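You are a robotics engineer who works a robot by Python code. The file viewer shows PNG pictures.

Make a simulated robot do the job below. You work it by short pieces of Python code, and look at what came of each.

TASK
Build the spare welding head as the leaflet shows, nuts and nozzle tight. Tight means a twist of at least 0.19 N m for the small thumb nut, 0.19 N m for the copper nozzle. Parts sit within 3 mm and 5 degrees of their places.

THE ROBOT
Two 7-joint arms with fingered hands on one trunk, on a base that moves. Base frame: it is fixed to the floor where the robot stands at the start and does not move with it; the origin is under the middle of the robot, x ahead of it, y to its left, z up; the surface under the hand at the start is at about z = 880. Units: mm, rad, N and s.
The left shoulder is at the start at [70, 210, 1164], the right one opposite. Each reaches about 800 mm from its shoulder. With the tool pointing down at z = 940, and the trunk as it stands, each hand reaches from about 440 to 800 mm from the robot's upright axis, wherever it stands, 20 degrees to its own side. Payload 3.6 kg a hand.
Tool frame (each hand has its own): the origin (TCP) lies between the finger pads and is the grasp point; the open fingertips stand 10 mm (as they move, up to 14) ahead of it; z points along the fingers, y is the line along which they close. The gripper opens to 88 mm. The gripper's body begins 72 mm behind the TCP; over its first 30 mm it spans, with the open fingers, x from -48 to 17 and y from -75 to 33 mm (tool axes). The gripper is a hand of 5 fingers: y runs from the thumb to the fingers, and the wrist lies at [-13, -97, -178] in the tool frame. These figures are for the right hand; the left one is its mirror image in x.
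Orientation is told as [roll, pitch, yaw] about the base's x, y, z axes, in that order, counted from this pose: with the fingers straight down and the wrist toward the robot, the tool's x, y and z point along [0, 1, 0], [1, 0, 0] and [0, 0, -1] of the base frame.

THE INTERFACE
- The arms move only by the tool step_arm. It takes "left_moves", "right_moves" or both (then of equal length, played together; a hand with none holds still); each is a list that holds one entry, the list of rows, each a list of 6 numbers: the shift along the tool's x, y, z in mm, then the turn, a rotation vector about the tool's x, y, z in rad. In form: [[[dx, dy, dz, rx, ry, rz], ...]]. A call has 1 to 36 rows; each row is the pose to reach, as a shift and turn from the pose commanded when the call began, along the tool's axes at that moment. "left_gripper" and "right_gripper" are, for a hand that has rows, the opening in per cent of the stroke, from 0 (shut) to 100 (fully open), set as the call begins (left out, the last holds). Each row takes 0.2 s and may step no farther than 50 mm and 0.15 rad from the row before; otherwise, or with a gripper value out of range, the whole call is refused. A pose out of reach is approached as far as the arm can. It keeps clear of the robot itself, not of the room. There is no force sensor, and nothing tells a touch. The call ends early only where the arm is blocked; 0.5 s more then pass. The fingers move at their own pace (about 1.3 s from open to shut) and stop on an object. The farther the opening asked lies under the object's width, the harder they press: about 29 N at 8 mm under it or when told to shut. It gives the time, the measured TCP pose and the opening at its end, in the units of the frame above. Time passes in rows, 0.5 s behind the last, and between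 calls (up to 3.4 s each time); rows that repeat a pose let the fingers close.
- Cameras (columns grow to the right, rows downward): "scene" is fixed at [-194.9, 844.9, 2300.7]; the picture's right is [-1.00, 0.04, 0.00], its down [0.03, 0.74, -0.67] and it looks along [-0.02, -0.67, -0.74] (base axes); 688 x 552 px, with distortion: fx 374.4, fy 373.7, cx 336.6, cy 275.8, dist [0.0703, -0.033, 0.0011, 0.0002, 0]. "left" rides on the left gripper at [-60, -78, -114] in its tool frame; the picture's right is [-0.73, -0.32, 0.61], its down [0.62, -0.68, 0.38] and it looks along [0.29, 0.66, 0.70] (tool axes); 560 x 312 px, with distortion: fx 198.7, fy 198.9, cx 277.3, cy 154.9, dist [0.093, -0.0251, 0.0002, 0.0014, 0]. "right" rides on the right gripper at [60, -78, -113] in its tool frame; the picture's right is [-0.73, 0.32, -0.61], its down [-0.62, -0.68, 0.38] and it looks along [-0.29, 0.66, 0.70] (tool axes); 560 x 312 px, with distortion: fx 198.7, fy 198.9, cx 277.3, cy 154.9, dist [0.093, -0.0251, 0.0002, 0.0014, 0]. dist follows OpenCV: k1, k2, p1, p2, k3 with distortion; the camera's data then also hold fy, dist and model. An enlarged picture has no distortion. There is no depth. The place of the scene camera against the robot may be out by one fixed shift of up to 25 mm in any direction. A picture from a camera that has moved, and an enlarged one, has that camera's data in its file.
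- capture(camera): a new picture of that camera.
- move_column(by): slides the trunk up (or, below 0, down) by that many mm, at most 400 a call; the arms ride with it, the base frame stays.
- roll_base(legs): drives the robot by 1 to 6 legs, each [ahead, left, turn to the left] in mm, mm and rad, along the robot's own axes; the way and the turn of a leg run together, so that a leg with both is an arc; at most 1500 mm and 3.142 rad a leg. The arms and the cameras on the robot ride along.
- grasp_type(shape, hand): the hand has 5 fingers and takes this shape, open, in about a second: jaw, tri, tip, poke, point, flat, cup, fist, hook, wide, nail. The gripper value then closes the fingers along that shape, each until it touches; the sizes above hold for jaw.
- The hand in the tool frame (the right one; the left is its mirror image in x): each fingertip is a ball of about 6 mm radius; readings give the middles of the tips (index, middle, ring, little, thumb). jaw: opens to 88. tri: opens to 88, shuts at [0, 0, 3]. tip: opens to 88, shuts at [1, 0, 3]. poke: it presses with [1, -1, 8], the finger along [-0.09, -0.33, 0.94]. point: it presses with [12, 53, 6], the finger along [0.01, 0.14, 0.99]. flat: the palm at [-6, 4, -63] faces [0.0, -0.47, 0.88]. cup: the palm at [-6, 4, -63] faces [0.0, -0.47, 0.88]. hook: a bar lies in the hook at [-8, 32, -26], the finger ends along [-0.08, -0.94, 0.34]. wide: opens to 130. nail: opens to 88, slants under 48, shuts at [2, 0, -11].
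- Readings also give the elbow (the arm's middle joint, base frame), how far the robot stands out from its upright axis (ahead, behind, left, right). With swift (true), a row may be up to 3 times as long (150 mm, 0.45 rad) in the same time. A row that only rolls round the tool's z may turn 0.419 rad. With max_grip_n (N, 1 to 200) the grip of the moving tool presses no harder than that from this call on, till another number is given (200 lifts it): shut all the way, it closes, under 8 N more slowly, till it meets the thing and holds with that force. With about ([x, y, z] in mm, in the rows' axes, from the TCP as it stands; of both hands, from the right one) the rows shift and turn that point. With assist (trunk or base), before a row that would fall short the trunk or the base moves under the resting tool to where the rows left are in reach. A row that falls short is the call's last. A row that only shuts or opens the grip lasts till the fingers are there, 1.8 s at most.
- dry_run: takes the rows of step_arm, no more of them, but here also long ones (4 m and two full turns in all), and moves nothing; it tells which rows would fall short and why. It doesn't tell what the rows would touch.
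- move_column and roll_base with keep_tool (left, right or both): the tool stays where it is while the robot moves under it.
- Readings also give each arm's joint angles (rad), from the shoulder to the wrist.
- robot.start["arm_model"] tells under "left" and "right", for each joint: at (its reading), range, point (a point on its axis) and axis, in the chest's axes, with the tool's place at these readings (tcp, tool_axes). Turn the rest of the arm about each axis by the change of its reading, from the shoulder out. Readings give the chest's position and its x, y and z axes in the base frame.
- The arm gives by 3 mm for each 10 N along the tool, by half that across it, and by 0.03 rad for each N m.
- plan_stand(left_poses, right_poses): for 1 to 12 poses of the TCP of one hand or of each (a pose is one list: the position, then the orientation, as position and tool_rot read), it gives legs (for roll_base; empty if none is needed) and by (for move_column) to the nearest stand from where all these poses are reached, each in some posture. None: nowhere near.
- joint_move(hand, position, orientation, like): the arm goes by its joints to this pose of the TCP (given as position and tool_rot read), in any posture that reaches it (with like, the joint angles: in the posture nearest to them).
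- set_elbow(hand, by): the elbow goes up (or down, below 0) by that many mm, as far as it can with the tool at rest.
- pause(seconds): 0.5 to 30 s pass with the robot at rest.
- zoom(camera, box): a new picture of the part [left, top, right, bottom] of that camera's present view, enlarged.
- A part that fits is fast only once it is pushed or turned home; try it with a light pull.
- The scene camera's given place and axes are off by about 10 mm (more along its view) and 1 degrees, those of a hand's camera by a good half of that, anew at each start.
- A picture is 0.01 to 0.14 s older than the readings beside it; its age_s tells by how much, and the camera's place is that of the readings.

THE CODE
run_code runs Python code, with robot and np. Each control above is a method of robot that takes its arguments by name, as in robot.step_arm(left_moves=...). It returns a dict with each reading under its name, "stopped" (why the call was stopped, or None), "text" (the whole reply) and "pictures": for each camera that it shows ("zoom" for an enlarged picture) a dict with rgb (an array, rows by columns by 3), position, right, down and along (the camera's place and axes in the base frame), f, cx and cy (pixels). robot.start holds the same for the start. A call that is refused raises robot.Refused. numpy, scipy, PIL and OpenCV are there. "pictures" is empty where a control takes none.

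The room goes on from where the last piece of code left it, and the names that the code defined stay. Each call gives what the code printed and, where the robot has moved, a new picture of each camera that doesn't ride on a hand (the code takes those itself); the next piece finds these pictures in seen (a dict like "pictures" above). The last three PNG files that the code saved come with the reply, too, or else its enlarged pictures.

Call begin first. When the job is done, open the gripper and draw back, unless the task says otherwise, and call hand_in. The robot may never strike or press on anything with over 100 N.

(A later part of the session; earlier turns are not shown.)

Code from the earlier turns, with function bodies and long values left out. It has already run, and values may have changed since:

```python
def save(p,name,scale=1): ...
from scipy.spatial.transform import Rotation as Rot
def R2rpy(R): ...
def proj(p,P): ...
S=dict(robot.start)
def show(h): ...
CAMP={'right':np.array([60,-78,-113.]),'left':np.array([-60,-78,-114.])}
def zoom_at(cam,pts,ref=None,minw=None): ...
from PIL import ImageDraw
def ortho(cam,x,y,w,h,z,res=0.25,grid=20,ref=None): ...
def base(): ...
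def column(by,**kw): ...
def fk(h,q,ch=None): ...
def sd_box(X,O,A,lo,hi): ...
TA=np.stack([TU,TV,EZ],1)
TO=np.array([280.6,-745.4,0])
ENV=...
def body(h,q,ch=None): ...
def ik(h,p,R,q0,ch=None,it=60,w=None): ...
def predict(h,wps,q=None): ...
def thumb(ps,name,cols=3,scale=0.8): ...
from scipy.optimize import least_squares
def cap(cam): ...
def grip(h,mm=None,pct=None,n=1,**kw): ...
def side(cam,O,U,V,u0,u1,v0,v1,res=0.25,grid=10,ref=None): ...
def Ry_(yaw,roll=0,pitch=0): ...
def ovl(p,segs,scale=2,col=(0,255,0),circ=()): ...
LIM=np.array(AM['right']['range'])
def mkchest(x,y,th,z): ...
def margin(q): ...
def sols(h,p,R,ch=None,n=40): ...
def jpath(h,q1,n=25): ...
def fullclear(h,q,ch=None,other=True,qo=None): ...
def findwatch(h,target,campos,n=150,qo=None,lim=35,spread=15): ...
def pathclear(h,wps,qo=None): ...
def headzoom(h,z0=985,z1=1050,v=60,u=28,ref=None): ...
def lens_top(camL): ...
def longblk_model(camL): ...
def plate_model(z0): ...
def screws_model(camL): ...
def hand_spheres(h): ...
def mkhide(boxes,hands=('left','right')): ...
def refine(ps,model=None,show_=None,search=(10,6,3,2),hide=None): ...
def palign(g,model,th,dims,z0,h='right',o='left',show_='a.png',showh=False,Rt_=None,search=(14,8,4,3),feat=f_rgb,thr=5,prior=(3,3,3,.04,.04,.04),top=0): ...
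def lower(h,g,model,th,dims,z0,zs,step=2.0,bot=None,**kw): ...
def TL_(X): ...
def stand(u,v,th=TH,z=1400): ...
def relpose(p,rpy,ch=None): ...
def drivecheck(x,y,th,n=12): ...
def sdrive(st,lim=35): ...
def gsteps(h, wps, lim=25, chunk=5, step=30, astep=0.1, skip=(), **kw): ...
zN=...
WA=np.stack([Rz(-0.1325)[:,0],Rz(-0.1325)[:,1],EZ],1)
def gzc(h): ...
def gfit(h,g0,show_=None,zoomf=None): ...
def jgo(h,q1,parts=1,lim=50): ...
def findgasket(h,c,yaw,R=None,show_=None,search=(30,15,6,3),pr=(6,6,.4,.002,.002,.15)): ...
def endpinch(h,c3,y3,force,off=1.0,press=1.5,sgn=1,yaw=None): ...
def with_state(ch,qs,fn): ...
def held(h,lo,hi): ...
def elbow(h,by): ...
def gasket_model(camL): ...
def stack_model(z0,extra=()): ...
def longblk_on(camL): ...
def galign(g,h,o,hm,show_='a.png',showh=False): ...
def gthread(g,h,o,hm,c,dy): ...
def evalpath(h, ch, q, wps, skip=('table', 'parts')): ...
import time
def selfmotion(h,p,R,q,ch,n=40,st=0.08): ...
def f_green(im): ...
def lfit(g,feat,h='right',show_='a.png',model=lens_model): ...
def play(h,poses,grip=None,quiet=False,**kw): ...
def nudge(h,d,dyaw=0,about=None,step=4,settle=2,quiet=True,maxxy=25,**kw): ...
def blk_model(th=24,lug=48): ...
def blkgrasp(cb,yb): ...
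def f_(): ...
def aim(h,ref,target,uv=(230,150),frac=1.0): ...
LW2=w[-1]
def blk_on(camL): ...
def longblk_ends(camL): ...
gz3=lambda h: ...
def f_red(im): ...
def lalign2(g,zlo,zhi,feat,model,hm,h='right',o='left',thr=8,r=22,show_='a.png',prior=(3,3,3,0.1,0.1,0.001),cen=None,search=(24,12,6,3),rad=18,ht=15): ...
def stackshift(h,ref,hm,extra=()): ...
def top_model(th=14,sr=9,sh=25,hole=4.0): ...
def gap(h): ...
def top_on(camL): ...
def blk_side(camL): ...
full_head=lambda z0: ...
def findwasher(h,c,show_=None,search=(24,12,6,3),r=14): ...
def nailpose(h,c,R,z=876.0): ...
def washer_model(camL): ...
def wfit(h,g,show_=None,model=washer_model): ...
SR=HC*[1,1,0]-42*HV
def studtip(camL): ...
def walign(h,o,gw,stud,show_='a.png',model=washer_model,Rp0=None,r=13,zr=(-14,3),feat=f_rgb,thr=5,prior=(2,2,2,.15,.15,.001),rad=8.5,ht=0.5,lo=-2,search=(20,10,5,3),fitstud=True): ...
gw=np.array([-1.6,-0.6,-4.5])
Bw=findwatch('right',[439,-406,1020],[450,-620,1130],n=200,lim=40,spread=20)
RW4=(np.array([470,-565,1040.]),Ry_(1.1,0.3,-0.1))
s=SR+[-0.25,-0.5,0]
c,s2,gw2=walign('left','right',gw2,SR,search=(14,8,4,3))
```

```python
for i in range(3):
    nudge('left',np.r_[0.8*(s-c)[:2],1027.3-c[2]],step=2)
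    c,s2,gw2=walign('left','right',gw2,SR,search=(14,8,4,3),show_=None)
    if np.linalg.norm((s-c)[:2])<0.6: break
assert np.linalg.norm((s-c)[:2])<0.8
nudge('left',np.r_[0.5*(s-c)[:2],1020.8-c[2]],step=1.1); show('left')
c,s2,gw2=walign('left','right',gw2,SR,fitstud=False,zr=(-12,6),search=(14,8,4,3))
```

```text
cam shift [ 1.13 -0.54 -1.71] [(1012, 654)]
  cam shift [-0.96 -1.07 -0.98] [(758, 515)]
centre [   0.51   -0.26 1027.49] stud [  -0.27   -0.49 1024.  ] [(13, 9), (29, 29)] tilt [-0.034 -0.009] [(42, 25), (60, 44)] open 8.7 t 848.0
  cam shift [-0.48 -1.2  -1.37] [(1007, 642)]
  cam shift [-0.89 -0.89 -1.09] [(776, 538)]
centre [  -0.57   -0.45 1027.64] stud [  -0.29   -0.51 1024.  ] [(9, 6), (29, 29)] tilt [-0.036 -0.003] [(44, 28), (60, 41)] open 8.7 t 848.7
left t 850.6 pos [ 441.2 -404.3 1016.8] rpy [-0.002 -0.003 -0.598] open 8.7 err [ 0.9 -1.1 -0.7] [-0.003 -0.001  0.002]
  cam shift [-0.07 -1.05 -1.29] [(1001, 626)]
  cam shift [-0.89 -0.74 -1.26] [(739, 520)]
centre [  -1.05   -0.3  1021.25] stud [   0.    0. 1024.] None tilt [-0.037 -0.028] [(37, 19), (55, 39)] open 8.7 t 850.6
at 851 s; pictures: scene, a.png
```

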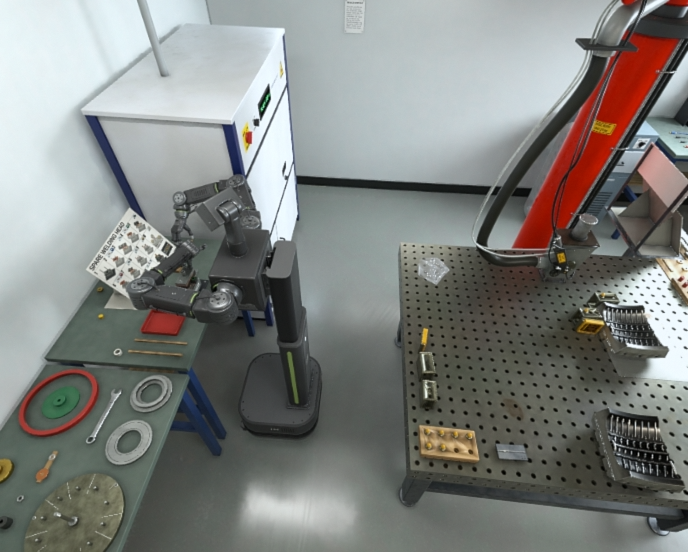

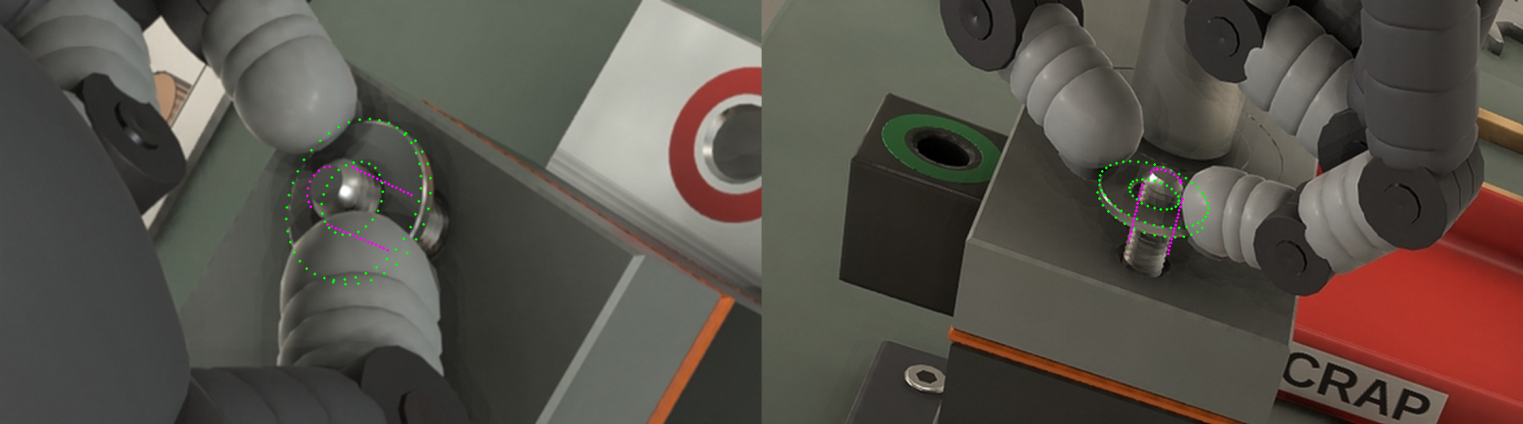

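```python
nudge('left',[0.3,0,-6],step=1.5,settle=1)
grip('left',19,n=4)
nudge('left',[0,0,48],step=8)
gsteps('left',[(np.array([460,-270,1110.]),Ry_(-0.8,-0.2,-0.2)),LW2])
thumb([headzoom('right',1005,1035,54,26),headzoom('left',1005,1035,54,26)],'a.png',2,1.35)
print(type(zN),len(zN))
try:
    thumb(list(zN.values()) if isinstance(zN,dict) else list(zN),'b.png',2,1.35)
except Exception as e: print(e)
```

```text
left opening 19.4 [[-2.3, 16.5, -9.4], [7.2, -3.2, -39.3], [-2.0, -16.9, -11.1]]
left t 860.6 pos [ 438.8 -121.9 1129.5] rpy [-0.5   -0.449 -1.001] open 19.7 err [-1.2 -1.9 -0.5] [ 0.001  0.001 -0.001]
   [1.576, 1.344, -1.749, 2.361, 2.236, -0.372, -0.377] {}
<class 'dict'> 3
at 861 s; pictures: scene, a.png, b.png
```

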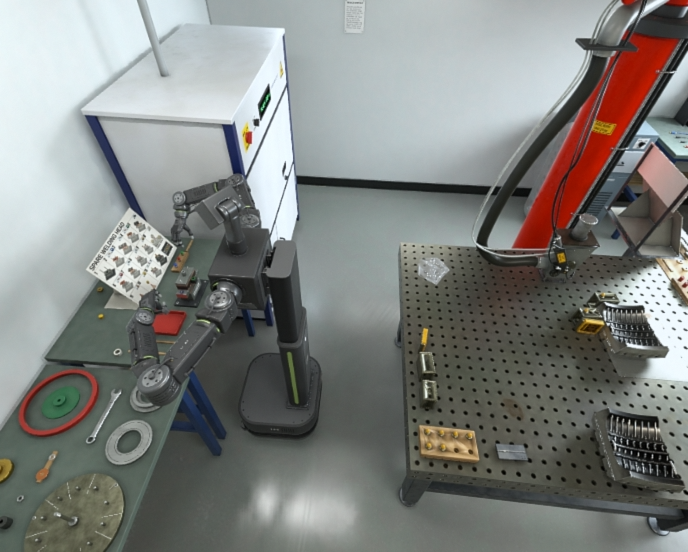

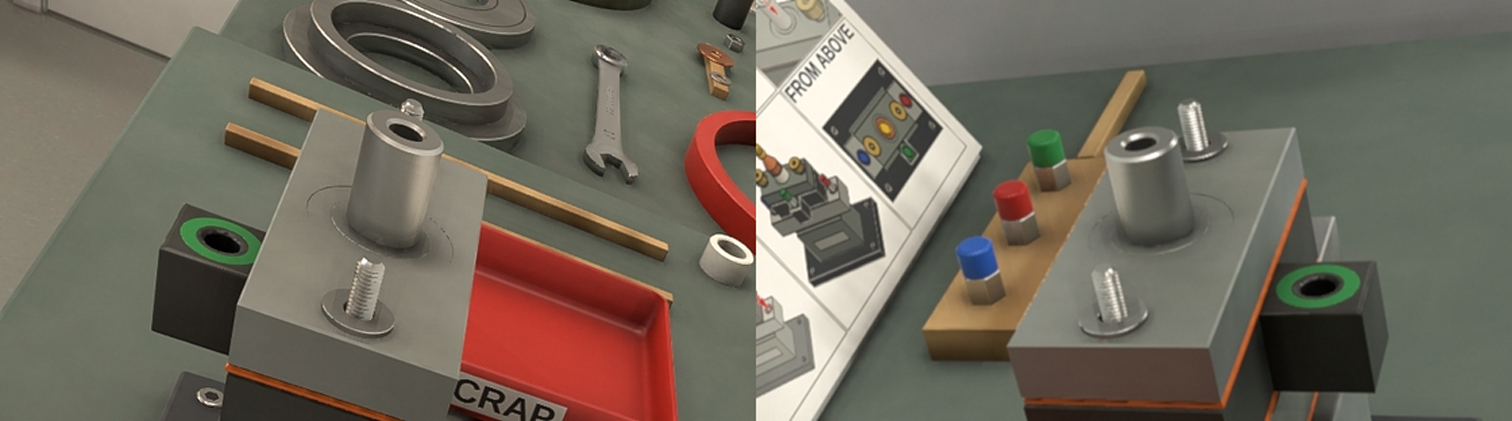

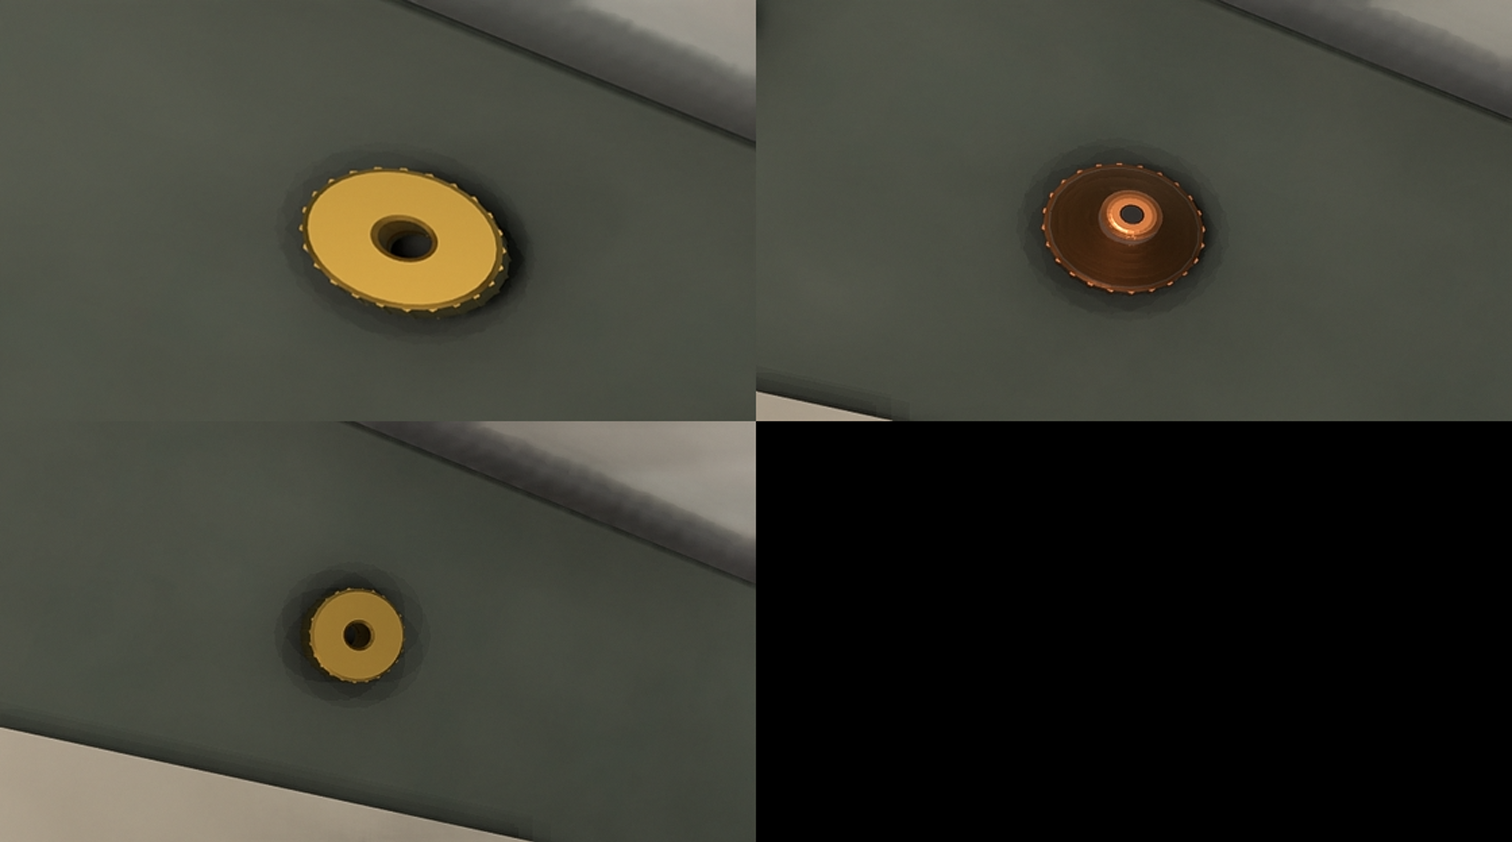

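```python
q=np.array(S['right_joint angles']); p,R,pts,axs=fk('right',q)
print((pts-np.array(S['chest position'])).round(),np.linalg.norm(pts[3]-pts[1]),np.linalg.norm(pts[5]-pts[3])); print(axs.round(2)); print(robot.start['arm_model']['right'])
def armovl(pic,h='right',scale=2):
    im=ovl(pic,[],scale); d=ImageDraw.Draw(im)
    for n,c,r in body(h,S[h+'_joint angles']):
        D=c-pic['position']; L=np.linalg.norm(D); D/=L
        if D@pic['along']<0.3: continue
        a=np.cross(D,[0,0,1.]); a/=np.linalg.norm(a); b=np.cross(D,a); t=np.linspace(0,2*np.pi,40)[:,None]
        for u,v in (proj(pic,c+r*(a*np.cos(t)+b*np.sin(t)))+0.5)*scale-0.5: d.ellipse([u-1,v-1,u+1,v+1],fill=(0,255,0))
    return im
z=zoom_at('scene',[pts[3]+[0,0,90],pts[5]+[90,0,0],pts[3]-[90,0,0],p]); armovl(z,scale=1.5 if False else 2).save('a.png')
save(cap('left'),'b.png',2)
```

```text
[[  51. -148.    0.]
 [  43. -215.    0.]
 [  60. -306.    4.]
 [ 127. -512.    5.]
 [ 219. -536.  -18.]
 [ 409. -525.  -72.]
 [ 415. -486. -110.]] 308.2316705748436 292.6858017201987
[[-0.12 -0.99  0.  ]
 [ 0.14 -0.02 -0.99]
 [ 0.19 -0.98  0.04]
 [ 0.27  0.09  0.96]
 [ 0.96  0.05 -0.27]
 [-0.17 -0.68 -0.72]
 [ 0.1   0.71 -0.7 ]]
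{'at': [0.40387, 2.05076, 0.19181, 1.76959, 2.01586, -1.41145, 0.26721], 'range': [[-1.15192, 2.96706], [-0.40143, 2.56563], [-2.56563, 2.56563], [0.03491, 2.51327], [-2.86234, 2.86234], [-1.41372, 1.41372], [-3.00197, 3.00197]], 'point': [[68.1, -140.8, 0.4], [68.1, -208.7, 0.5], [51.3, -290.3, 39.7], [36.5, -478.1, 146.9], [115.8, -478.4, 203.8], [285.1, -426.5, 292.5], [318.3, -426.6, 248.7]], 'axis': [[0.0, -1.0, 0.0014], [-0.9189, -0.0005, -0.3945], [-0.1822, -0.8865, 0.4254], [-0.5187, 0.4542, 0.7243], [0.8549, 0.262, 0.4478], [0.211, -0.9641, 0.1613], [0.6037, -0.0013, -0.7972]], 'slides': [False, False, False, False, False, False, False], 'tcp': [382.4, -414.2, 114.9], 'tool_axes': [[-0.0005, 1.0, -0.002], [1.0, 0.0005, 0.0024], [0.0024, -0.002, -1.0]]}
at 861 s; pictures: a.png, b.png
```

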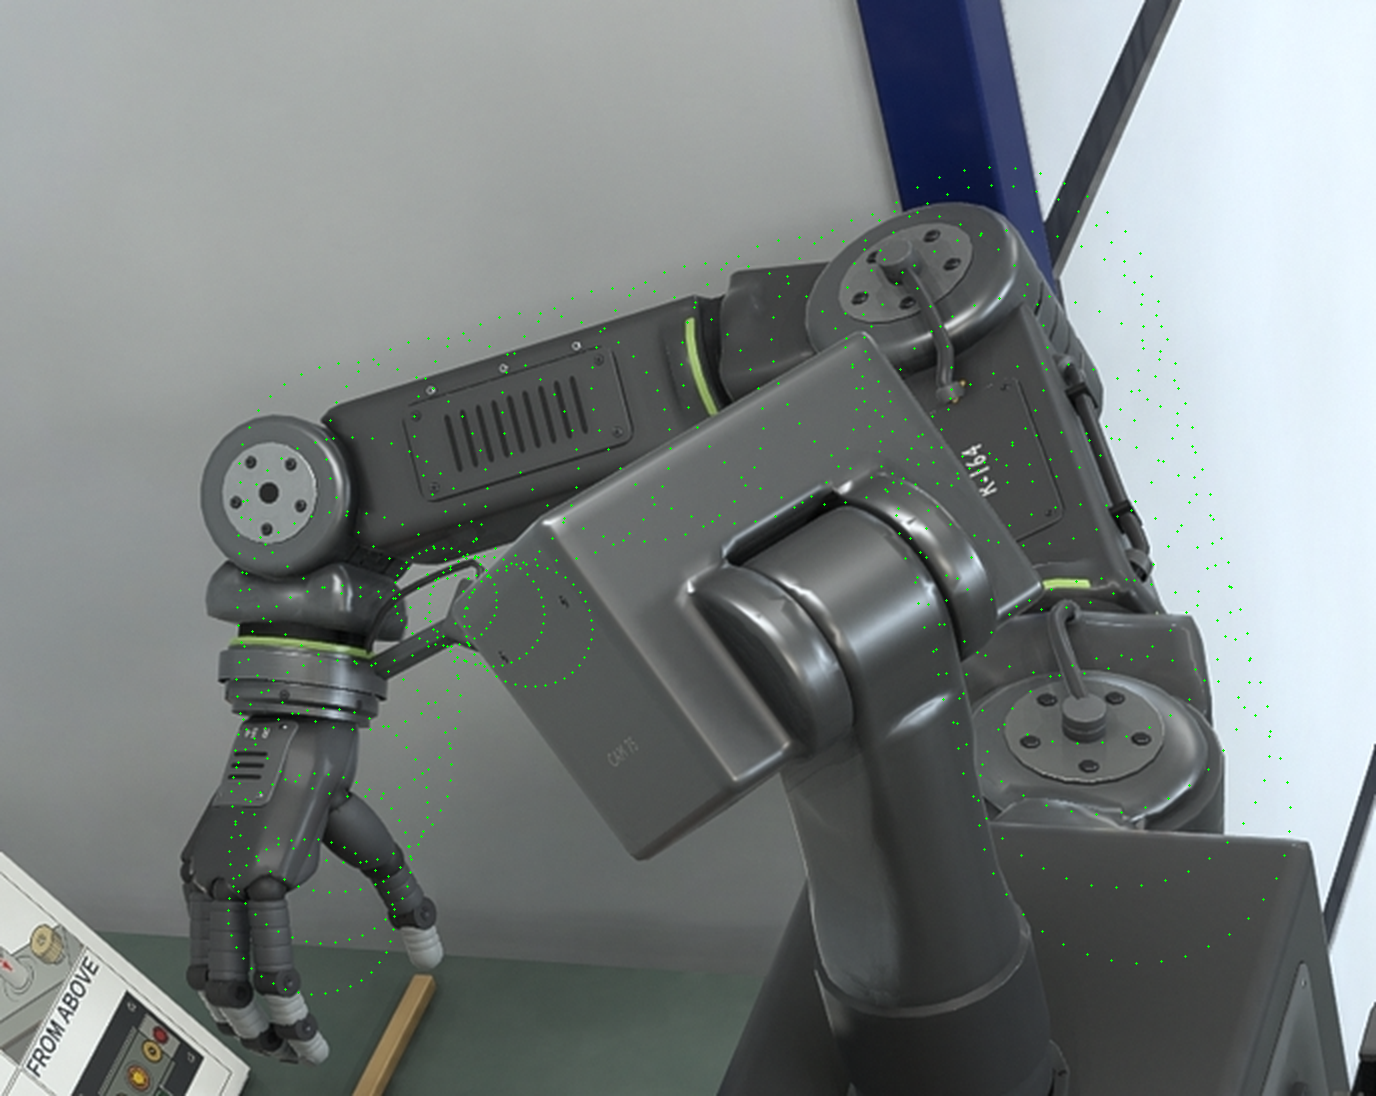

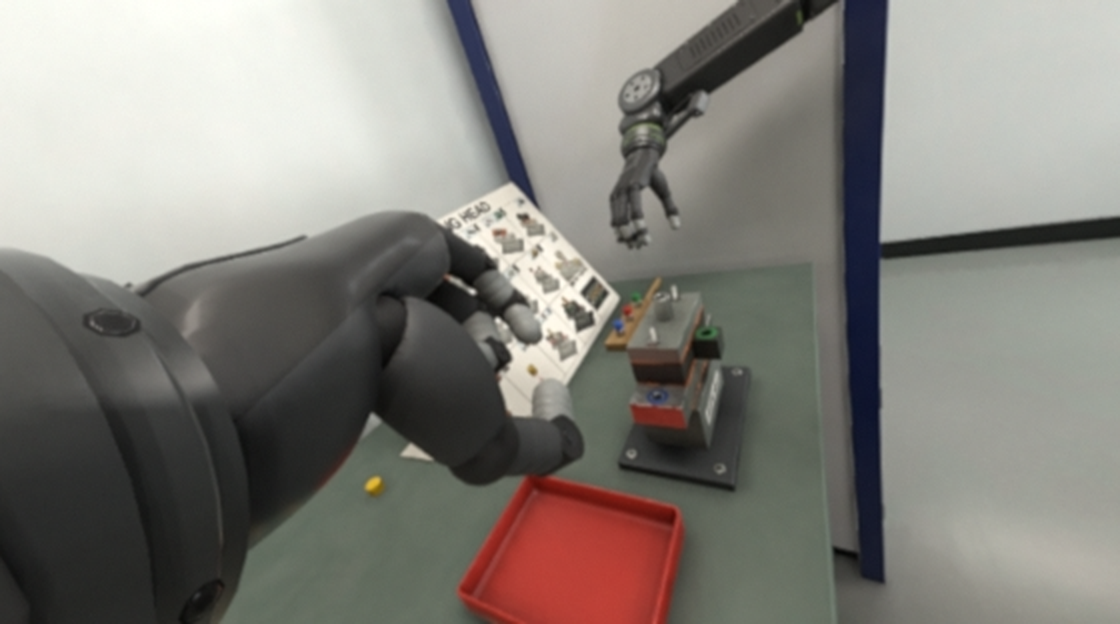

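```python
rl=cap('left'); W5=pts[5]; a5=axs[4]; D=W5-rl['position']; D/=np.linalg.norm(D); n_=np.cross(D,a5); n_/=np.linalg.norm(n_); n_*=np.sign(n_[2])
print('view dir . q6 axis',np.dot(np.cross(a5,n_),axs[5]).round(2))
im,p_=side('left',W5,-a5,n_,-70,230,-130,70,res=0.3,grid=10,ref=rl); im.save('a.png')
sc=cap('scene'); D=W5-sc['position']; D/=np.linalg.norm(D); n2=np.cross(D,a5); n2/=np.linalg.norm(n2); n2*=np.sign(n2[2]); print(np.dot(np.cross(a5,n2),axs[5]).round(2))
# the left arm as the scene camera sees it
ql=np.array(S['left_joint angles']); pl_,Rl_,ptl,axl=fk('left',ql); D=ptl[5]-sc['position']; D/=np.linalg.norm(D); n3=np.cross(D,axl[4]); n3/=np.linalg.norm(n3); print('left',np.dot(np.cross(axl[4],n3),axl[5]).round(2))
im,p_=side('scene',ptl[5],-axl[4],n3,-120,360,-110,110,res=0.4,grid=20,ref=sc); im.save('b.png')
```

```text
view dir . q6 axis 0.66
0.95
left -0.86
at 861 s; pictures: a.png, b.png
```

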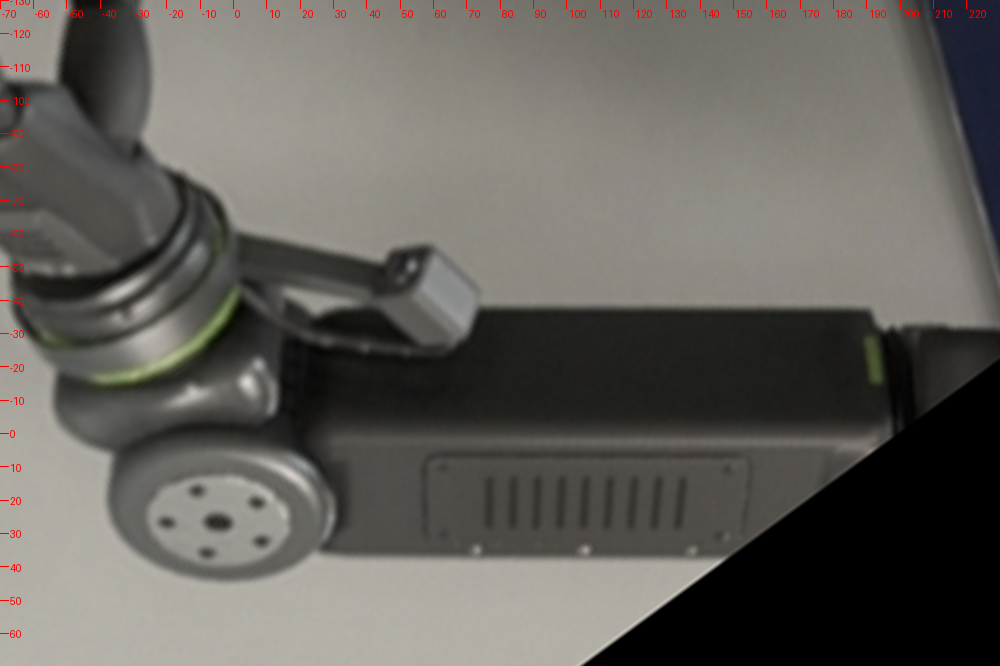

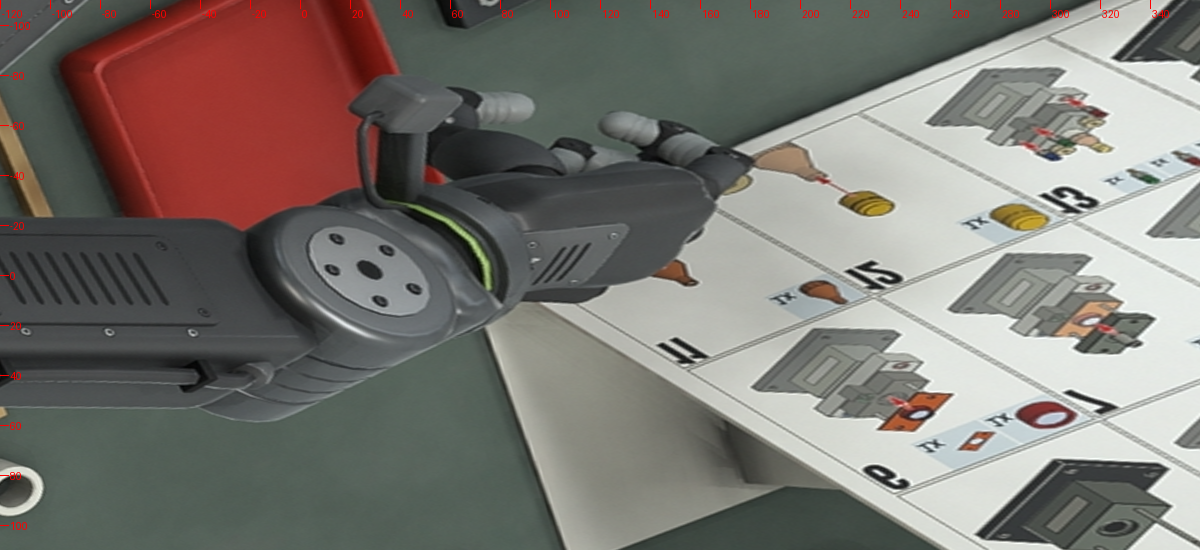

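```python
print(WA,TA,CAMP)
def body2(h,q,ch=None,fing=True):
    p,R,pts,axs=fk(h,q,ch); sx=1 if h=='right' else -1; out=[]
    def seg(n,a,b,r0,r1,k=8):
        for t in np.linspace(0,1,k): out.append((n,a+(b-a)*t,r0+(r1-r0)*t))
    T=lambda x,y,z:p+R@np.array([sx*x,y,z])
    seg('upper',pts[1],pts[3],52,48); out.append(('elbow',pts[3],58)); seg('elbow',pts[3],pts[4],50,44,3); seg('fore',pts[4],pts[5],39,39,14)
    out.append(('wrist',pts[5],44)); seg('flange',pts[5],T(-13,-62,-131),42,36,4)
    seg('palm',T(-2,12,-76),T(-2,-38,-100),20,24,4); seg('palm',T(-28,8,-76),T(-24,-38,-100),20,24,4)
    seg('cam',T(15,-66,-130),T(58,-80,-116),10,10,4); out.append(('cam',T(63,-84,-120),21))
    if fing:
        for x,y in[(8,26),(-7,26),(-21,22),(-36,14)]:
            seg('fing',T(x,y,-66),T(x,y+14,-30),9,9,3)
            if x>-10: seg('fing',T(x,y+14,-30),T(x,24,2),8,6,4)
        seg('thumb',T(6,-27,-75),T(6,-34,-42),17,12,3); seg('thumb',T(6,-34,-42),T(0,-24,2),10,6,4)
    return out
def W2B(u,v,z=0): return TO+WU*u+WV*v+[0,0,z]
WU=np.array([np.cos(-0.1325),np.sin(-0.1325),0]); WV=np.array([-WU[1],WU[0],0])
def B2W(X): X=np.array(X,float)-TO; return np.array([X@WU,X@WV,X[2]])
NA,NZ,NB=np.array([881.5,-397,879.8]),np.array([858.5,-473.7,879.8]),np.array([839.5,-609.5,879.8])
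print([B2W(x).round(1) for x in(NA,NZ,NB)])
```

```text
[[ 0.991  0.132  0.   ]
 [-0.132  0.991  0.   ]
 [-0.     0.     1.   ]] [[ 0.993  0.115  0.   ]
 [-0.115  0.993  0.   ]
 [ 0.     0.     1.   ]] {'right': array([  58.499,  -76.116, -109.378]), 'left': array([ -62.892,  -86.079, -116.884])}
[array([549.6, 424.7, 879.8]), array([536.9, 345.7, 879.8]), array([536. , 208.5, 879.8])]
at 861 s; pictures: none, as the robot has not moved
```

```python
sc=cap('scene'); b=base(); print(b,sc['position'])
im,p_=ortho('scene',150,-200,1100,900,230,res=1.2,grid=100,ref=sc); im.save('a.png')
im,p_=ortho('scene',150,-200,1100,900,0,res=1.2,grid=100,ref=sc); im.save('b.png')
```

```text
[  63.3   -169.7     -0.118] [-194.9  844.9 2300.7]
at 861 s; pictures: a.png, b.png
```

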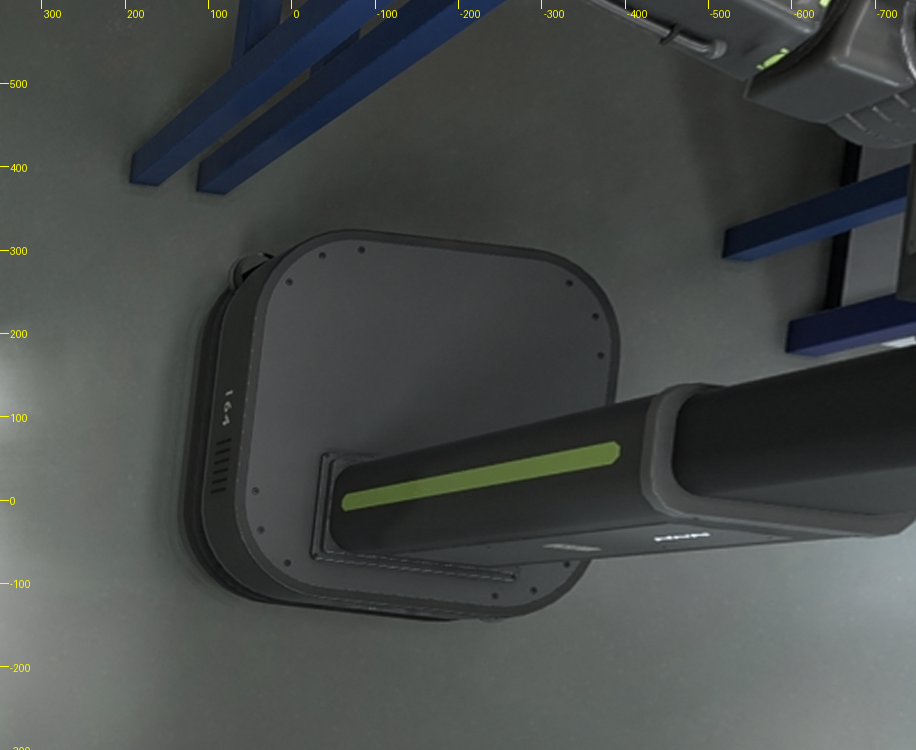

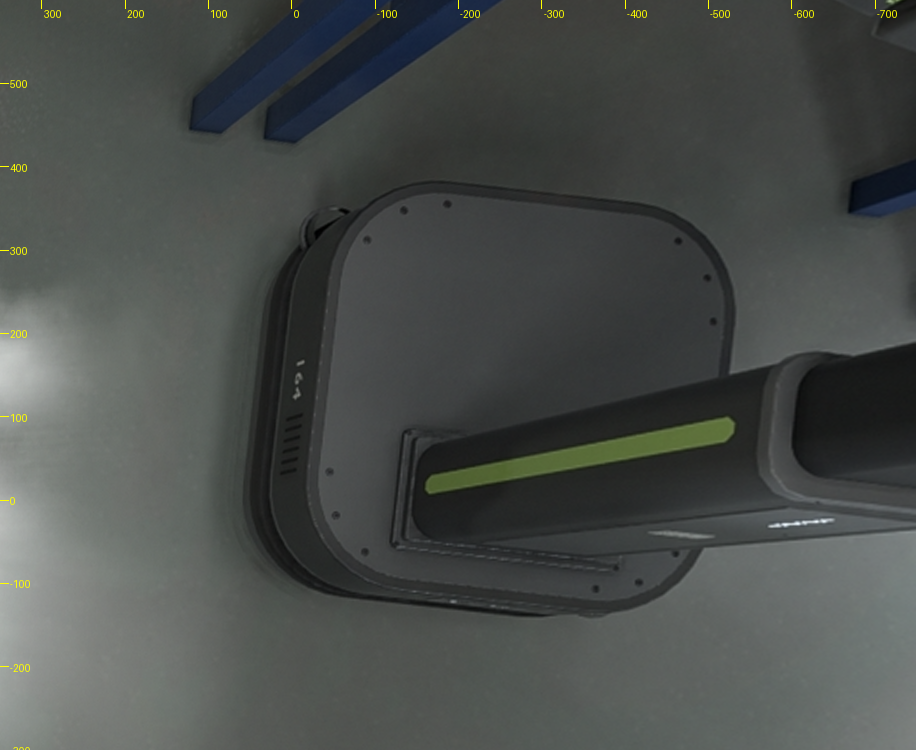

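```python
ENVG={k:ENV[k] for k in('leaf','wall','cab')}
def sd_tri(X,A,B,C,th=3):
    # distance to a triangular plate
    n=np.cross(B-A,C-A); n/=np.linalg.norm(n); d=(X-A)@n; P=X-d[:,None]*n; ins=np.ones(len(X),bool); dm=np.full(len(X),1e9)
    for a,b in((A,B),(B,C),(C,A)):
        ins&=(np.cross(b-a,P-a)@n>=0); t=np.clip((X-a)@(b-a)/((b-a)@(b-a)),0,1); dm=np.minimum(dm,np.linalg.norm(X-a-t[:,None]*(b-a),axis=1))
    return np.where(ins,np.abs(d),dm)-th
gU=np.array([0.995,-0.096,0]); GUS=[(t,t-gU*180,t-gU*60+[0,0,215]) for t in(np.array([808,-371.5,880.]),np.array([784,-621,880.]))]
def clear2(h,q,ch=None,env=ENVG):
    b=body2(h,q,ch); X=np.array([x[1] for x in b]); r=np.array([x[2] for x in b]); res={}
    for k,e in env.items():
        d=sd_box(X,*e)-r; i=d.argmin(); res[k]=(round(float(d[i]),1),b[i][0])
    for k,g_ in zip(('gL','gR'),GUS):
        d=sd_tri(X,*g_)-r; i=d.argmin(); res[k]=(round(float(d[i]),1),b[i][0])
    return res
def Rgap(dyaw,tilt,pitch=0):
    # pinch along the wall; tilt>0 leans the hand away from the wall
    return Ry_(-0.1325+np.pi/2+dyaw)@Rot.from_rotvec([0,-tilt,0]).as_matrix()@Rot.from_rotvec([pitch,0,0]).as_matrix()
print(B2W(TO+Rgap(0,0.1)@np.array([0,0,-100.])))
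def bestpost(p,ch,dyaws=(-0.3,-0.15,0),tilts=(0,0.06,0.12),seeds=None,top=3):
    out=[]
    for dy in dyaws:
        for ti in tilts:
            R=Rgap(dy,ti); 
            for s0 in seeds:
                q,ep,er=ik('right',p,R,s0,ch)
                if ep>0.5 or er>0.005: continue
                for qq in selfmotion('right',p,R,np.clip(q,LIM[:,0]+.021,LIM[:,1]-.021),ch,n=25,st=0.1):
                    if np.linalg.norm(fk('right',qq,ch)[0]-p)>1.5: continue
                    c=clear2('right',qq,ch); out.append((min(v[0] for v in c.values())-60*max(0,0.12-margin(qq)),dy,ti,qq,c))
    out.sort(key=lambda a:-a[0]); return out[:top]
st=stand(-17,380,-0.115+0.5,1400); ch=mkchest(*st); print(st)
ss=sols('right',NZ+[0,0,12],Rgap(-0.1,0.06),ch,n=60); ss=[q for q in ss if fk('right',q,ch)[2][3][2]>1280]
for q in ss[:12]: print(q.round(2),round(margin(q),2),B2W(fk('right',q,ch)[2][3]).round(),clear2('right',q,ch)['leaf'])
```

```text
[-9.983  0.    99.5  ]
(np.float64(307.3160302562506), np.float64(-365.95928825790565), 0.385, 1400)
[ 1.36  0.79 -2.57  1.3   0.79  0.31  0.55] 0.0 [ 430.  160. 1331.] (16.5, 'fore')
[ 1.36  0.79 -2.56  1.3  -2.36 -0.31 -2.59] 0.0 [ 430.  159. 1330.] (16.5, 'fore')
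[ 1.13  0.94 -2.09  1.3   2.86 -0.25 -1.78] 0.0 [ 407.  117. 1301.] (2.5, 'fore')
[ 1.36  0.8  -2.54  1.3  -2.39 -0.3  -2.56] 0.02 [ 429.  157. 1329.] (16.1, 'fore')
[1.36 0.03 2.56 1.3  2.07 1.1  0.38] 0.01 [ 407.  356. 1314.] (7.8, 'fore')
[ 1.36  0.79 -2.56  1.3   0.78  0.31  0.55] 0.0 [ 430.  160. 1331.] (16.5, 'fore')
[ 1.26  0.88 -2.33  1.3  -2.86 -0.25 -2.22] 0.0 [ 419.  136. 1317.] (9.9, 'fore')
[ 1.36  0.79 -2.56  1.3   0.78  0.31  0.55] 0.0 [ 430.  160. 1331.] (16.5, 'fore')
[1.36 0.03 2.56 1.3  2.07 1.1  0.38] 0.01 [ 407.  356. 1313.] (7.7, 'fore')
[1.36 0.03 2.56 1.3  2.06 1.1  0.38] 0.0 [ 408.  355. 1314.] (8.1, 'fore')
[ 1.36  0.79 -2.56  1.3  -2.36 -0.31 -2.59] 0.0 [ 430.  160. 1331.] (16.5, 'fore')
[ 1.22  0.9  -2.26  1.3   0.1   0.24  1.07] 0.31 [ 416.  129. 1312.] (7.6, 'fore')
at 861 s; pictures: none, as the robot has not moved
```

```python
seeds=[np.array(x) for x in([1.22,0.9,-2.26,1.3,0.1,0.24,1.07],[1.13,0.94,-2.09,1.3,2.6,-0.25,-1.78],[1.2,0.9,-2.3,1.3,-2.5,-0.3,-2.3],[-0.8,1.9,0.3,1.3,0.5,0.5,1.0],[0.5,1.5,-1.6,1.3,0.5,0.5,1.0])]
t0=time.time()
for th in(0.5,0.8,1.1,1.4):
    u0=-(20-45*np.cos(th)+88*np.sin(th)-7)
    for v0 in(340,420):
        st=stand(u0,v0,-0.115+th,1405); ch=mkchest(*st); sh=B2W(fk('right',seeds[0],ch)[2][1]).round()
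        print('th',th,'u0',round(u0),'v0',v0,'shoulder',sh)
        for nm,P in(('A',NA),('Z',NZ),('B',NB)):
            o=bestpost(P+[0,0,11],ch,dyaws=(-0.2,0),tilts=(0,0.07),seeds=seeds,top=1)
            for s_,dy,ti,q,c in o: print('   ',nm,round(s_,1),dy,ti,q.round(2),B2W(fk('right',q,ch)[2][3]).round(),{k:v for k,v in c.items() if v[0]<35})
print(time.time()-t0)
```

```text
th 0.5 u0 -16 v0 340 shoulder [ 141.  192. 1405.]
    A 10.3 0 0.07 [ 1.14  0.61 -2.09  1.05  2.72 -0.3  -1.56] [ 423.  173. 1283.] {'leaf': (18.8, 'fore'), 'wall': (10.3, 'wrist')}
    Z 20.1 0 0.07 [ 1.3   0.72 -2.45  1.22 -2.68 -0.3  -2.35] [ 432.  140. 1320.] {'leaf': (20.1, 'fore'), 'wall': (22.9, 'wrist')}
    B 11.3 0 0 [ 1.23  0.97 -2.42  1.14  0.25  0.57  0.84] [ 409.   65. 1322.] {'leaf': (15.9, 'fore'), 'wall': (11.3, 'wrist')}
th 0.5 u0 -16 v0 420 shoulder [ 139.  272. 1405.]
    A 10.3 0 0.07 [ 1.22  0.76 -2.28  1.15  0.09  0.33  1.09] [ 425.  211. 1306.] {'leaf': (24.7, 'fore'), 'wall': (10.3, 'wrist')}
    Z 15.5 0 0.07 [ 1.27  0.89 -2.44  1.23  0.39  0.4   0.74] [ 418.  169. 1324.] {'leaf': (15.5, 'fore'), 'wall': (22.9, 'wrist')}
    B 8.3 0 0 [ 1.15  1.05 -2.43  0.99  0.29  0.76  0.74] [ 393.  121. 1316.] {'leaf': (8.3, 'fore'), 'wall': (11.3, 'wrist')}
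th 0.8 u0 -45 v0 340 shoulder [ 148.  246. 1405.]
    A 10.3 0 0.07 [ 0.82  1.03 -1.64  1.17  2.48 -0.32 -1.48] [ 420.  172. 1280.] {'leaf': (15.4, 'fore'), 'wall': (10.3, 'wrist')}
    Z 22.9 0 0.07 [ 1.23  1.09 -2.44  1.28  0.7   0.37  0.54] [ 438.  170. 1333.] {'leaf': (23.9, 'fore'), 'wall': (22.9, 'wrist')}
    B 12.0 0 0.07 [ 1.07  1.28 -2.42  1.17  0.63  0.63  0.47] [ 415.  109. 1336.] {'leaf': (12.0, 'fore'), 'wall': (23.8, 'wrist')}
th 0.8 u0 -45 v0 420 shoulder [ 147.  326. 1405.]
    A 10.2 0 0.07 [ 1.22  1.07 -2.44  1.21  0.63  0.41  0.62] [ 437.  255. 1329.] {'leaf': (33.6, 'fore'), 'wall': (10.2, 'wrist')}
    Z 19.7 0 0.07 [ 1.17  1.21 -2.45  1.24 -2.5  -0.51 -2.64] [ 424.  211. 1336.] {'leaf': (20.1, 'fore'), 'wall': (22.9, 'wrist')}
    B 11.3 0 0 [ 0.86  1.24 -2.44  0.87  0.68  0.95  0.54] [ 405.  186. 1313.] {'leaf': (14.0, 'fore'), 'wall': (11.3, 'wrist')}
th 1.1 u0 -71 v0 340 shoulder [ 140.  309. 1405.]
    A 10.2 0 0.07 [-0.01  1.25 -0.8   1.17 -0.44  0.38  1.38] [ 405.  201. 1290.] {'leaf': (11.6, 'fore'), 'wall': (10.2, 'wrist')}
    Z 22.9 0 0.07 [ 0.92  1.37 -2.3   1.22  0.9   0.57  0.4 ] [ 431.  227. 1341.] {'leaf': (23.3, 'fore'), 'wall': (22.9, 'wrist')}
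    B 13.9 0 0.07 [ 0.59  1.34 -2.43  0.98  1.15  1.    0.3 ] [ 419.  209. 1319.] {'leaf': (13.9, 'fore'), 'wall': (23.8, 'wrist')}
th 1.1 u0 -71 v0 420 shoulder [ 139.  389. 1405.]
    A 10.3 0 0.07 [ 0.95  1.34 -2.36  1.14  0.89  0.62  0.45] [ 430.  315. 1336.] {'leaf': (33.5, 'fore'), 'wall': (10.3, 'wrist')}
    Z 22.2 0 0.07 [ 0.81  1.37 -2.45  1.11  1.04  0.81  0.32] [ 425.  297. 1335.] {'leaf': (22.2, 'fore'), 'wall': (22.9, 'wrist')}
    B -5.0 0 0.07 [ 0.04  1.2  -2.14  0.58 -1.89 -1.25 -2.73] [ 384.  258. 1272.] {'leaf': (-5.0, 'fore'), 'wall': (23.8, 'wrist')}
th 1.4 u0 -92 v0 340 shoulder [ 119.  374. 1405.]
    A 10.3 0 0.07 [ 0.68  1.36 -2.41  1.03  1.29  0.83  0.42] [ 417.  364. 1327.] {'leaf': (28.9, 'fore'), 'wall': (10.3, 'wrist')}
    Z 16.8 0 0.07 [ 0.02  1.39 -1.83  1.01  1.27  0.94  0.35] [ 411.  323. 1323.] {'leaf': (16.8, 'fore'), 'wall': (22.9, 'wrist')}
    B -16.4 -0.2 0.07 [-0.54  1.17 -1.55  0.69 -1.7  -1.18 -2.65] [ 376.  259. 1280.] {'leaf': (-16.4, 'fore'), 'wall': (20.3, 'fing'), 'gR': (24.2, 'cam')}
th 1.4 u0 -92 v0 420 shoulder [ 117.  454. 1405.]
    A 10.3 0 0.07 [-0.85  1.25 -0.48  0.92  0.6   0.76  0.63] [ 391.  345. 1314.] {'leaf': (16.8, 'fore'), 'wall': (10.3, 'wrist')}
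    Z 7.7 0 0 [-0.38  1.22 -1.59  0.65 -1.96 -1.18 -2.59] [ 384.  363. 1282.] {'leaf': (7.7, 'fore'), 'wall': (10.4, 'wrist')}
27.6188747882843
at 861 s; pictures: none, as the robot has not moved
```

```python
ENV['cap']=(np.array([815,-236,0.]),np.eye(3),[-15,-15,880],[15,15,905])
Bw=findwatch('left',[830,-430,960],[775,-110,1090],n=500,lim=35,spread=25)
for b_ in Bw[:6]: print(round(b_[0],2),b_[1].round(),R2rpy(b_[2]).round(2),'cam',B2W(b_[1]+b_[2]@CAMP['left']).round(),b_[3].round(2),{k:round(v) for k,v in b_[4].items() if v<80},min(pathclear('left',[(b_[1],b_[2])])[0].values()))
```

```text
1.44 [ 831. -191. 1133.] [ 0.71 -0.86 -1.57] cam [ 337.  698. 1099.] [ 1.12  0.26 -0.72  0.71  2.33 -0.68 -1.97] {'leaf': 66} 59
1.39 [ 752. -189. 1144.] [ 1.41 -0.45 -2.22] cam [ 314.  727. 1068.] [ 0.89  0.4  -0.62  1.13  2.32 -0.84 -2.56] {'leaf': 66} 66
1.25 [ 843. -193. 1145.] [ 1.16 -0.61 -1.93] cam [ 370.  714. 1086.] [ 1.2   0.17 -0.63  0.48  2.32 -0.87 -2.48] {'leaf': 62} 55
0.5 [ 734. -179. 1002.] [0.4  1.24 2.01] cam [ 434.  721. 1110.] [ 1.53  0.23 -2.18  0.57  2.77 -1.13  1.78] {'table': 65, 'leaf': 71} 65
0.42 [ 720. -188.  979.] [0.18 1.26 1.69] cam [ 424.  701. 1093.] [ 1.49  0.23 -2.15  0.62  2.72 -1.07  1.66] {'table': 42, 'leaf': 60, 'tray': 65} 42
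0.38 [ 799. -190.  960.] [-1.11  0.1   0.24] cam [ 343.  664. 1077.] [ 1.2   0.36 -1.69  0.83  2.78 -0.04  0.05] {'table': 39, 'cap': 46} 39
at 861 s; pictures: none, as the robot has not moved
```

```python
ENVG={k:ENV[k] for k in('leaf','wall','cab','table')}
def dists(h,q,ch,env=None,table=True):
    b=body2(h,q,ch); X=np.array([x[1] for x in b]); r=np.array([x[2] for x in b]); env=env or ENVG
    D=[sd_box(X,*env[k])-r for k in env if k!='table']+[sd_tri(X,*g_)-r for g_ in GUS]
    return np.array([d.min() for d in D])
def optq(q0,ch,P,Rd,wp=(1,1,1),wr=(60,60,10),tgt=32,wq=3.0,qref=None,q6min=0.3,h='right'):
    # wr: weights for pitch (tool x), tilt (tool y), yaw
    qref=q0 if qref is None else qref
    def res(q):
        p,R,_,_=fk(h,q,ch); e=B2W(p)-B2W(P); rv=Rot.from_matrix(Rd.T@R).as_rotvec(); d=dists(h,q,ch)
        m=np.minimum(q-LIM[:,0],LIM[:,1]-q)
        return np.r_[e*np.array(wp),rv*np.array(wr),np.maximum(0,tgt-d)**2/40,np.maximum(0,0.13-m)*150,max(0,q6min-q[5])*60,(q-qref)*wq]
    return least_squares(res,np.clip(q0,LIM[:,0]+.01,LIM[:,1]-.01),bounds=(LIM[:,0],LIM[:,1]),x_scale=0.1,max_nfev=25,diff_step=None).x
def rep(q,ch,h='right'):
    p,R,pts,_=fk(h,q,ch); rv=Rot.from_matrix(Rgap(0,0).T@R).as_rotvec()
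    return 'tcp %s rv %s q %s el %s %s'%(B2W(p).round(),rv.round(2),q.round(2),B2W(pts[3]).round(),{k:v for k,v in clear2(h,q,ch).items() if v[0]<40})
t0=time.time(); qs=np.array([1.2,1.1,-2.4,1.2,0.6,0.45,0.55])
for th,v0 in((0.5,350),(0.65,355),(0.8,360)):
    u0=-(18-45*np.cos(th)+88*np.sin(th)-7); ch=mkchest(*stand(u0,v0,-0.115+th,1405)); print(th,round(u0),v0)
    for P in(NA,NZ,NB,W2B(520,140,880)):
        q=optq(qs,ch,P+[0,0,11],Rgap(0,0),wp=(8,8,8),wr=(300,25,6),wq=0.3); print('   ',rep(q,ch))
print(time.time()-t0)
```

```text
0.5 -14 350
    tcp [550. 425. 891.] rv [-0.   -0.18 -0.11] q [ 1.25  0.59 -2.32  1.13  0.19  0.23  0.95] el [ 433.  190. 1303.] {'leaf': (23.2, 'fore'), 'wall': (18.8, 'wrist')}
    tcp [537. 346. 891.] rv [ 0.   -0.02  0.06] q [ 1.26  0.78 -2.36  1.23  0.26  0.29  1.01] el [ 429.  134. 1315.] {'leaf': (19.6, 'fore'), 'wall': (20.4, 'palm')}
    tcp [536. 209. 891.] rv [ 0.   -0.03 -0.  ] q [ 1.24  1.   -2.44  1.17  0.3   0.55  0.76] el [ 408.   68. 1325.] {'leaf': (13.0, 'fore'), 'wall': (16.5, 'wrist')}
    tcp [520. 140. 891.] rv [-0.    0.02 -0.01] q [ 1.17  1.09 -2.44  1.08  0.26  0.72  0.74] el [ 393.   42. 1323.] {'leaf': (37.8, 'fore'), 'wall': (23.3, 'wrist'), 'cab': (22.1, 'elbow'), 'gR': (28.6, 'fing')}
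0.65 -28 355
    tcp [550. 425. 891.] rv [-0.   -0.18 -0.11] q [ 1.18  0.83 -2.21  1.2   0.12  0.22  0.94] el [ 436.  191. 1305.] {'leaf': (24.5, 'fore'), 'wall': (18.6, 'wrist')}
    tcp [537. 346. 891.] rv [ 0.   -0.04  0.05] q [ 1.21  0.98 -2.32  1.27  0.36  0.31  0.86] el [ 431.  146. 1321.] {'leaf': (20.4, 'fore'), 'wall': (21.5, 'wrist')}
    tcp [536. 209. 891.] rv [ 0.   -0.05 -0.03] q [ 1.17  1.16 -2.44  1.16  0.42  0.61  0.62] el [ 412.   93. 1330.] {'leaf': (14.0, 'fore'), 'wall': (16.8, 'wrist')}
    tcp [520. 140. 891.] rv [-0.   -0.01  0.17] q [ 1.04  1.28 -2.37  1.16  0.54  0.65  0.58] el [ 390.   56. 1334.] {'leaf': (27.0, 'fore'), 'wall': (35.3, 'fing'), 'cab': (31.7, 'elbow'), 'gR': (33.3, 'fing')}
0.8 -43 360
    tcp [550. 425. 891.] rv [-0.   -0.19 -0.12] q [ 1.21  0.99 -2.34  1.25  0.63  0.27  0.48] el [ 443.  219. 1322.] {'leaf': (29.2, 'fore'), 'wall': (19.2, 'fing')}
    tcp [537. 346. 891.] rv [ 0.   -0.04  0.04] q [ 1.19  1.14 -2.4   1.28  0.63  0.39  0.61] el [ 435.  174. 1332.] {'leaf': (23.1, 'fore'), 'wall': (22.1, 'wrist')}
    tcp [536. 209. 891.] rv [ 0.   -0.04 -0.01] q [ 1.04  1.28 -2.44  1.11  0.61  0.71  0.5 ] el [ 415.  128. 1333.] {'leaf': (15.5, 'fore'), 'wall': (18.2, 'wrist')}
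    tcp [520. 140. 891.] rv [-0.    0.03  0.14] q [ 0.74  1.34 -2.23  1.01  0.64  0.84  0.58] el [ 398.  102. 1325.] {'leaf': (18.2, 'fore'), 'wall': (32.8, 'palm'), 'cab': (33.4, 'wrist'), 'gR': (33.1, 'fing')}
3.079218864440918
at 861 s; pictures: none, as the robot has not moved
```

```python
gsteps('right',[(np.array([420,-520,1110.]),Ry_(0.6))],lim=22,chunk=4)
column(1400-S['chest position'][2])
QST=np.array([2.3,0.3,-2.15,2.25,1.1,-1.2,1.8]); p,R,pts,_=fk('right',QST); print('stow tcp',p.round(),R2rpy(R).round(2),'elbow',pts[3].round(),fullclear('right',QST))
w=relpose([400,230,-170],[0,0,-0.2]); print(pathclear('left',[w])); gsteps('left',[w])
print(S['right_joint angles'],jpath('right',QST))
```

```text
right t 863.2 pos [ 420.  -520.2 1109. ] rpy [-0.001 -0.003  0.601] open 61.8 err [ 0.  -0.2 -1. ] [ 0.001 -0.003  0.001]
   [1.943, 1.665, -1.85, 2.253, 1.686, -1.018, -0.143] {'cab': (70, 'fore')}
chest [64.8, -169.5, 1395.6] None
stow tcp [ 506. -256. 1263.] [-0.22 -0.16  0.08] elbow [ 333. -479. 1584.] {'table': 361.65879231048916, 'cab': 260.1634341639754, 'wall': 382.98181668132713, 'leaf': 246.32490441246756, 'head': 304.19797200847324, 'tray': 336.65879231048916, 'parts': 416.86870067506345, 'studL': 223.50797629053898, 'studR': 257.36550450534185, 'blk1': 273.87333265249885, 'gusL': 255.7759843618399, 'gusR': 396.63923351341964, 'blk2': 237.39905686309223, 'lug': 265.89161824778455, 'stub': 226.8034502358076, 'cap': 428.0806862354744, 'arm': 47.06363644172471, 'torso': 103.1906026369538, 'headcam': 165.42874745827856}
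({'table': 331, 'cab': 651, 'wall': 434, 'leaf': 330, 'head': 358, 'tray': 324, 'parts': 513, 'studL': 292, 'studR': 348, 'blk1': 321, 'gusL': 345, 'gusR': 527, 'blk2': 300, 'lug': 339, 'stub': 308, 'cap': 456, 'arm': 311, 'torso': 105, 'headcam': 219}, np.float64(0.1))
left t 869.8 pos [ 489.3   11.4 1226.9] rpy [-0.003 -0.003 -0.316] open 19.7 err [ 0.5 -0.7  1.9] [-0.004 -0.003  0.002]
   [1.876, 1.401, -1.866, 2.506, 1.061, -1.15, 1.026] {}
[2.0, 1.665, -1.901, 2.251, 1.688, -1.026, -0.145] ({'table': (371, 'fing'), 'cab': (34, 'upper'), 'wall': (384, 'fing'), 'leaf': (263, 'fing'), 'head': (319, 'fing'), 'tray': (374, 'fing'), 'parts': (327, 'fing'), 'studL': (257, 'fing'), 'studR': (241, 'fing'), 'blk1': (289, 'fing'), 'gusL': (267, 'fing'), 'gusR': (288, 'fing'), 'blk2': (253, 'fing'), 'lug': (285, 'fing'), 'stub': (239, 'fing'), 'cap': (458, 'fing')}, array([ 419., -518., 1243.]), array([ 507., -255., 1269.]))
at 870 s; pictures: scene
```

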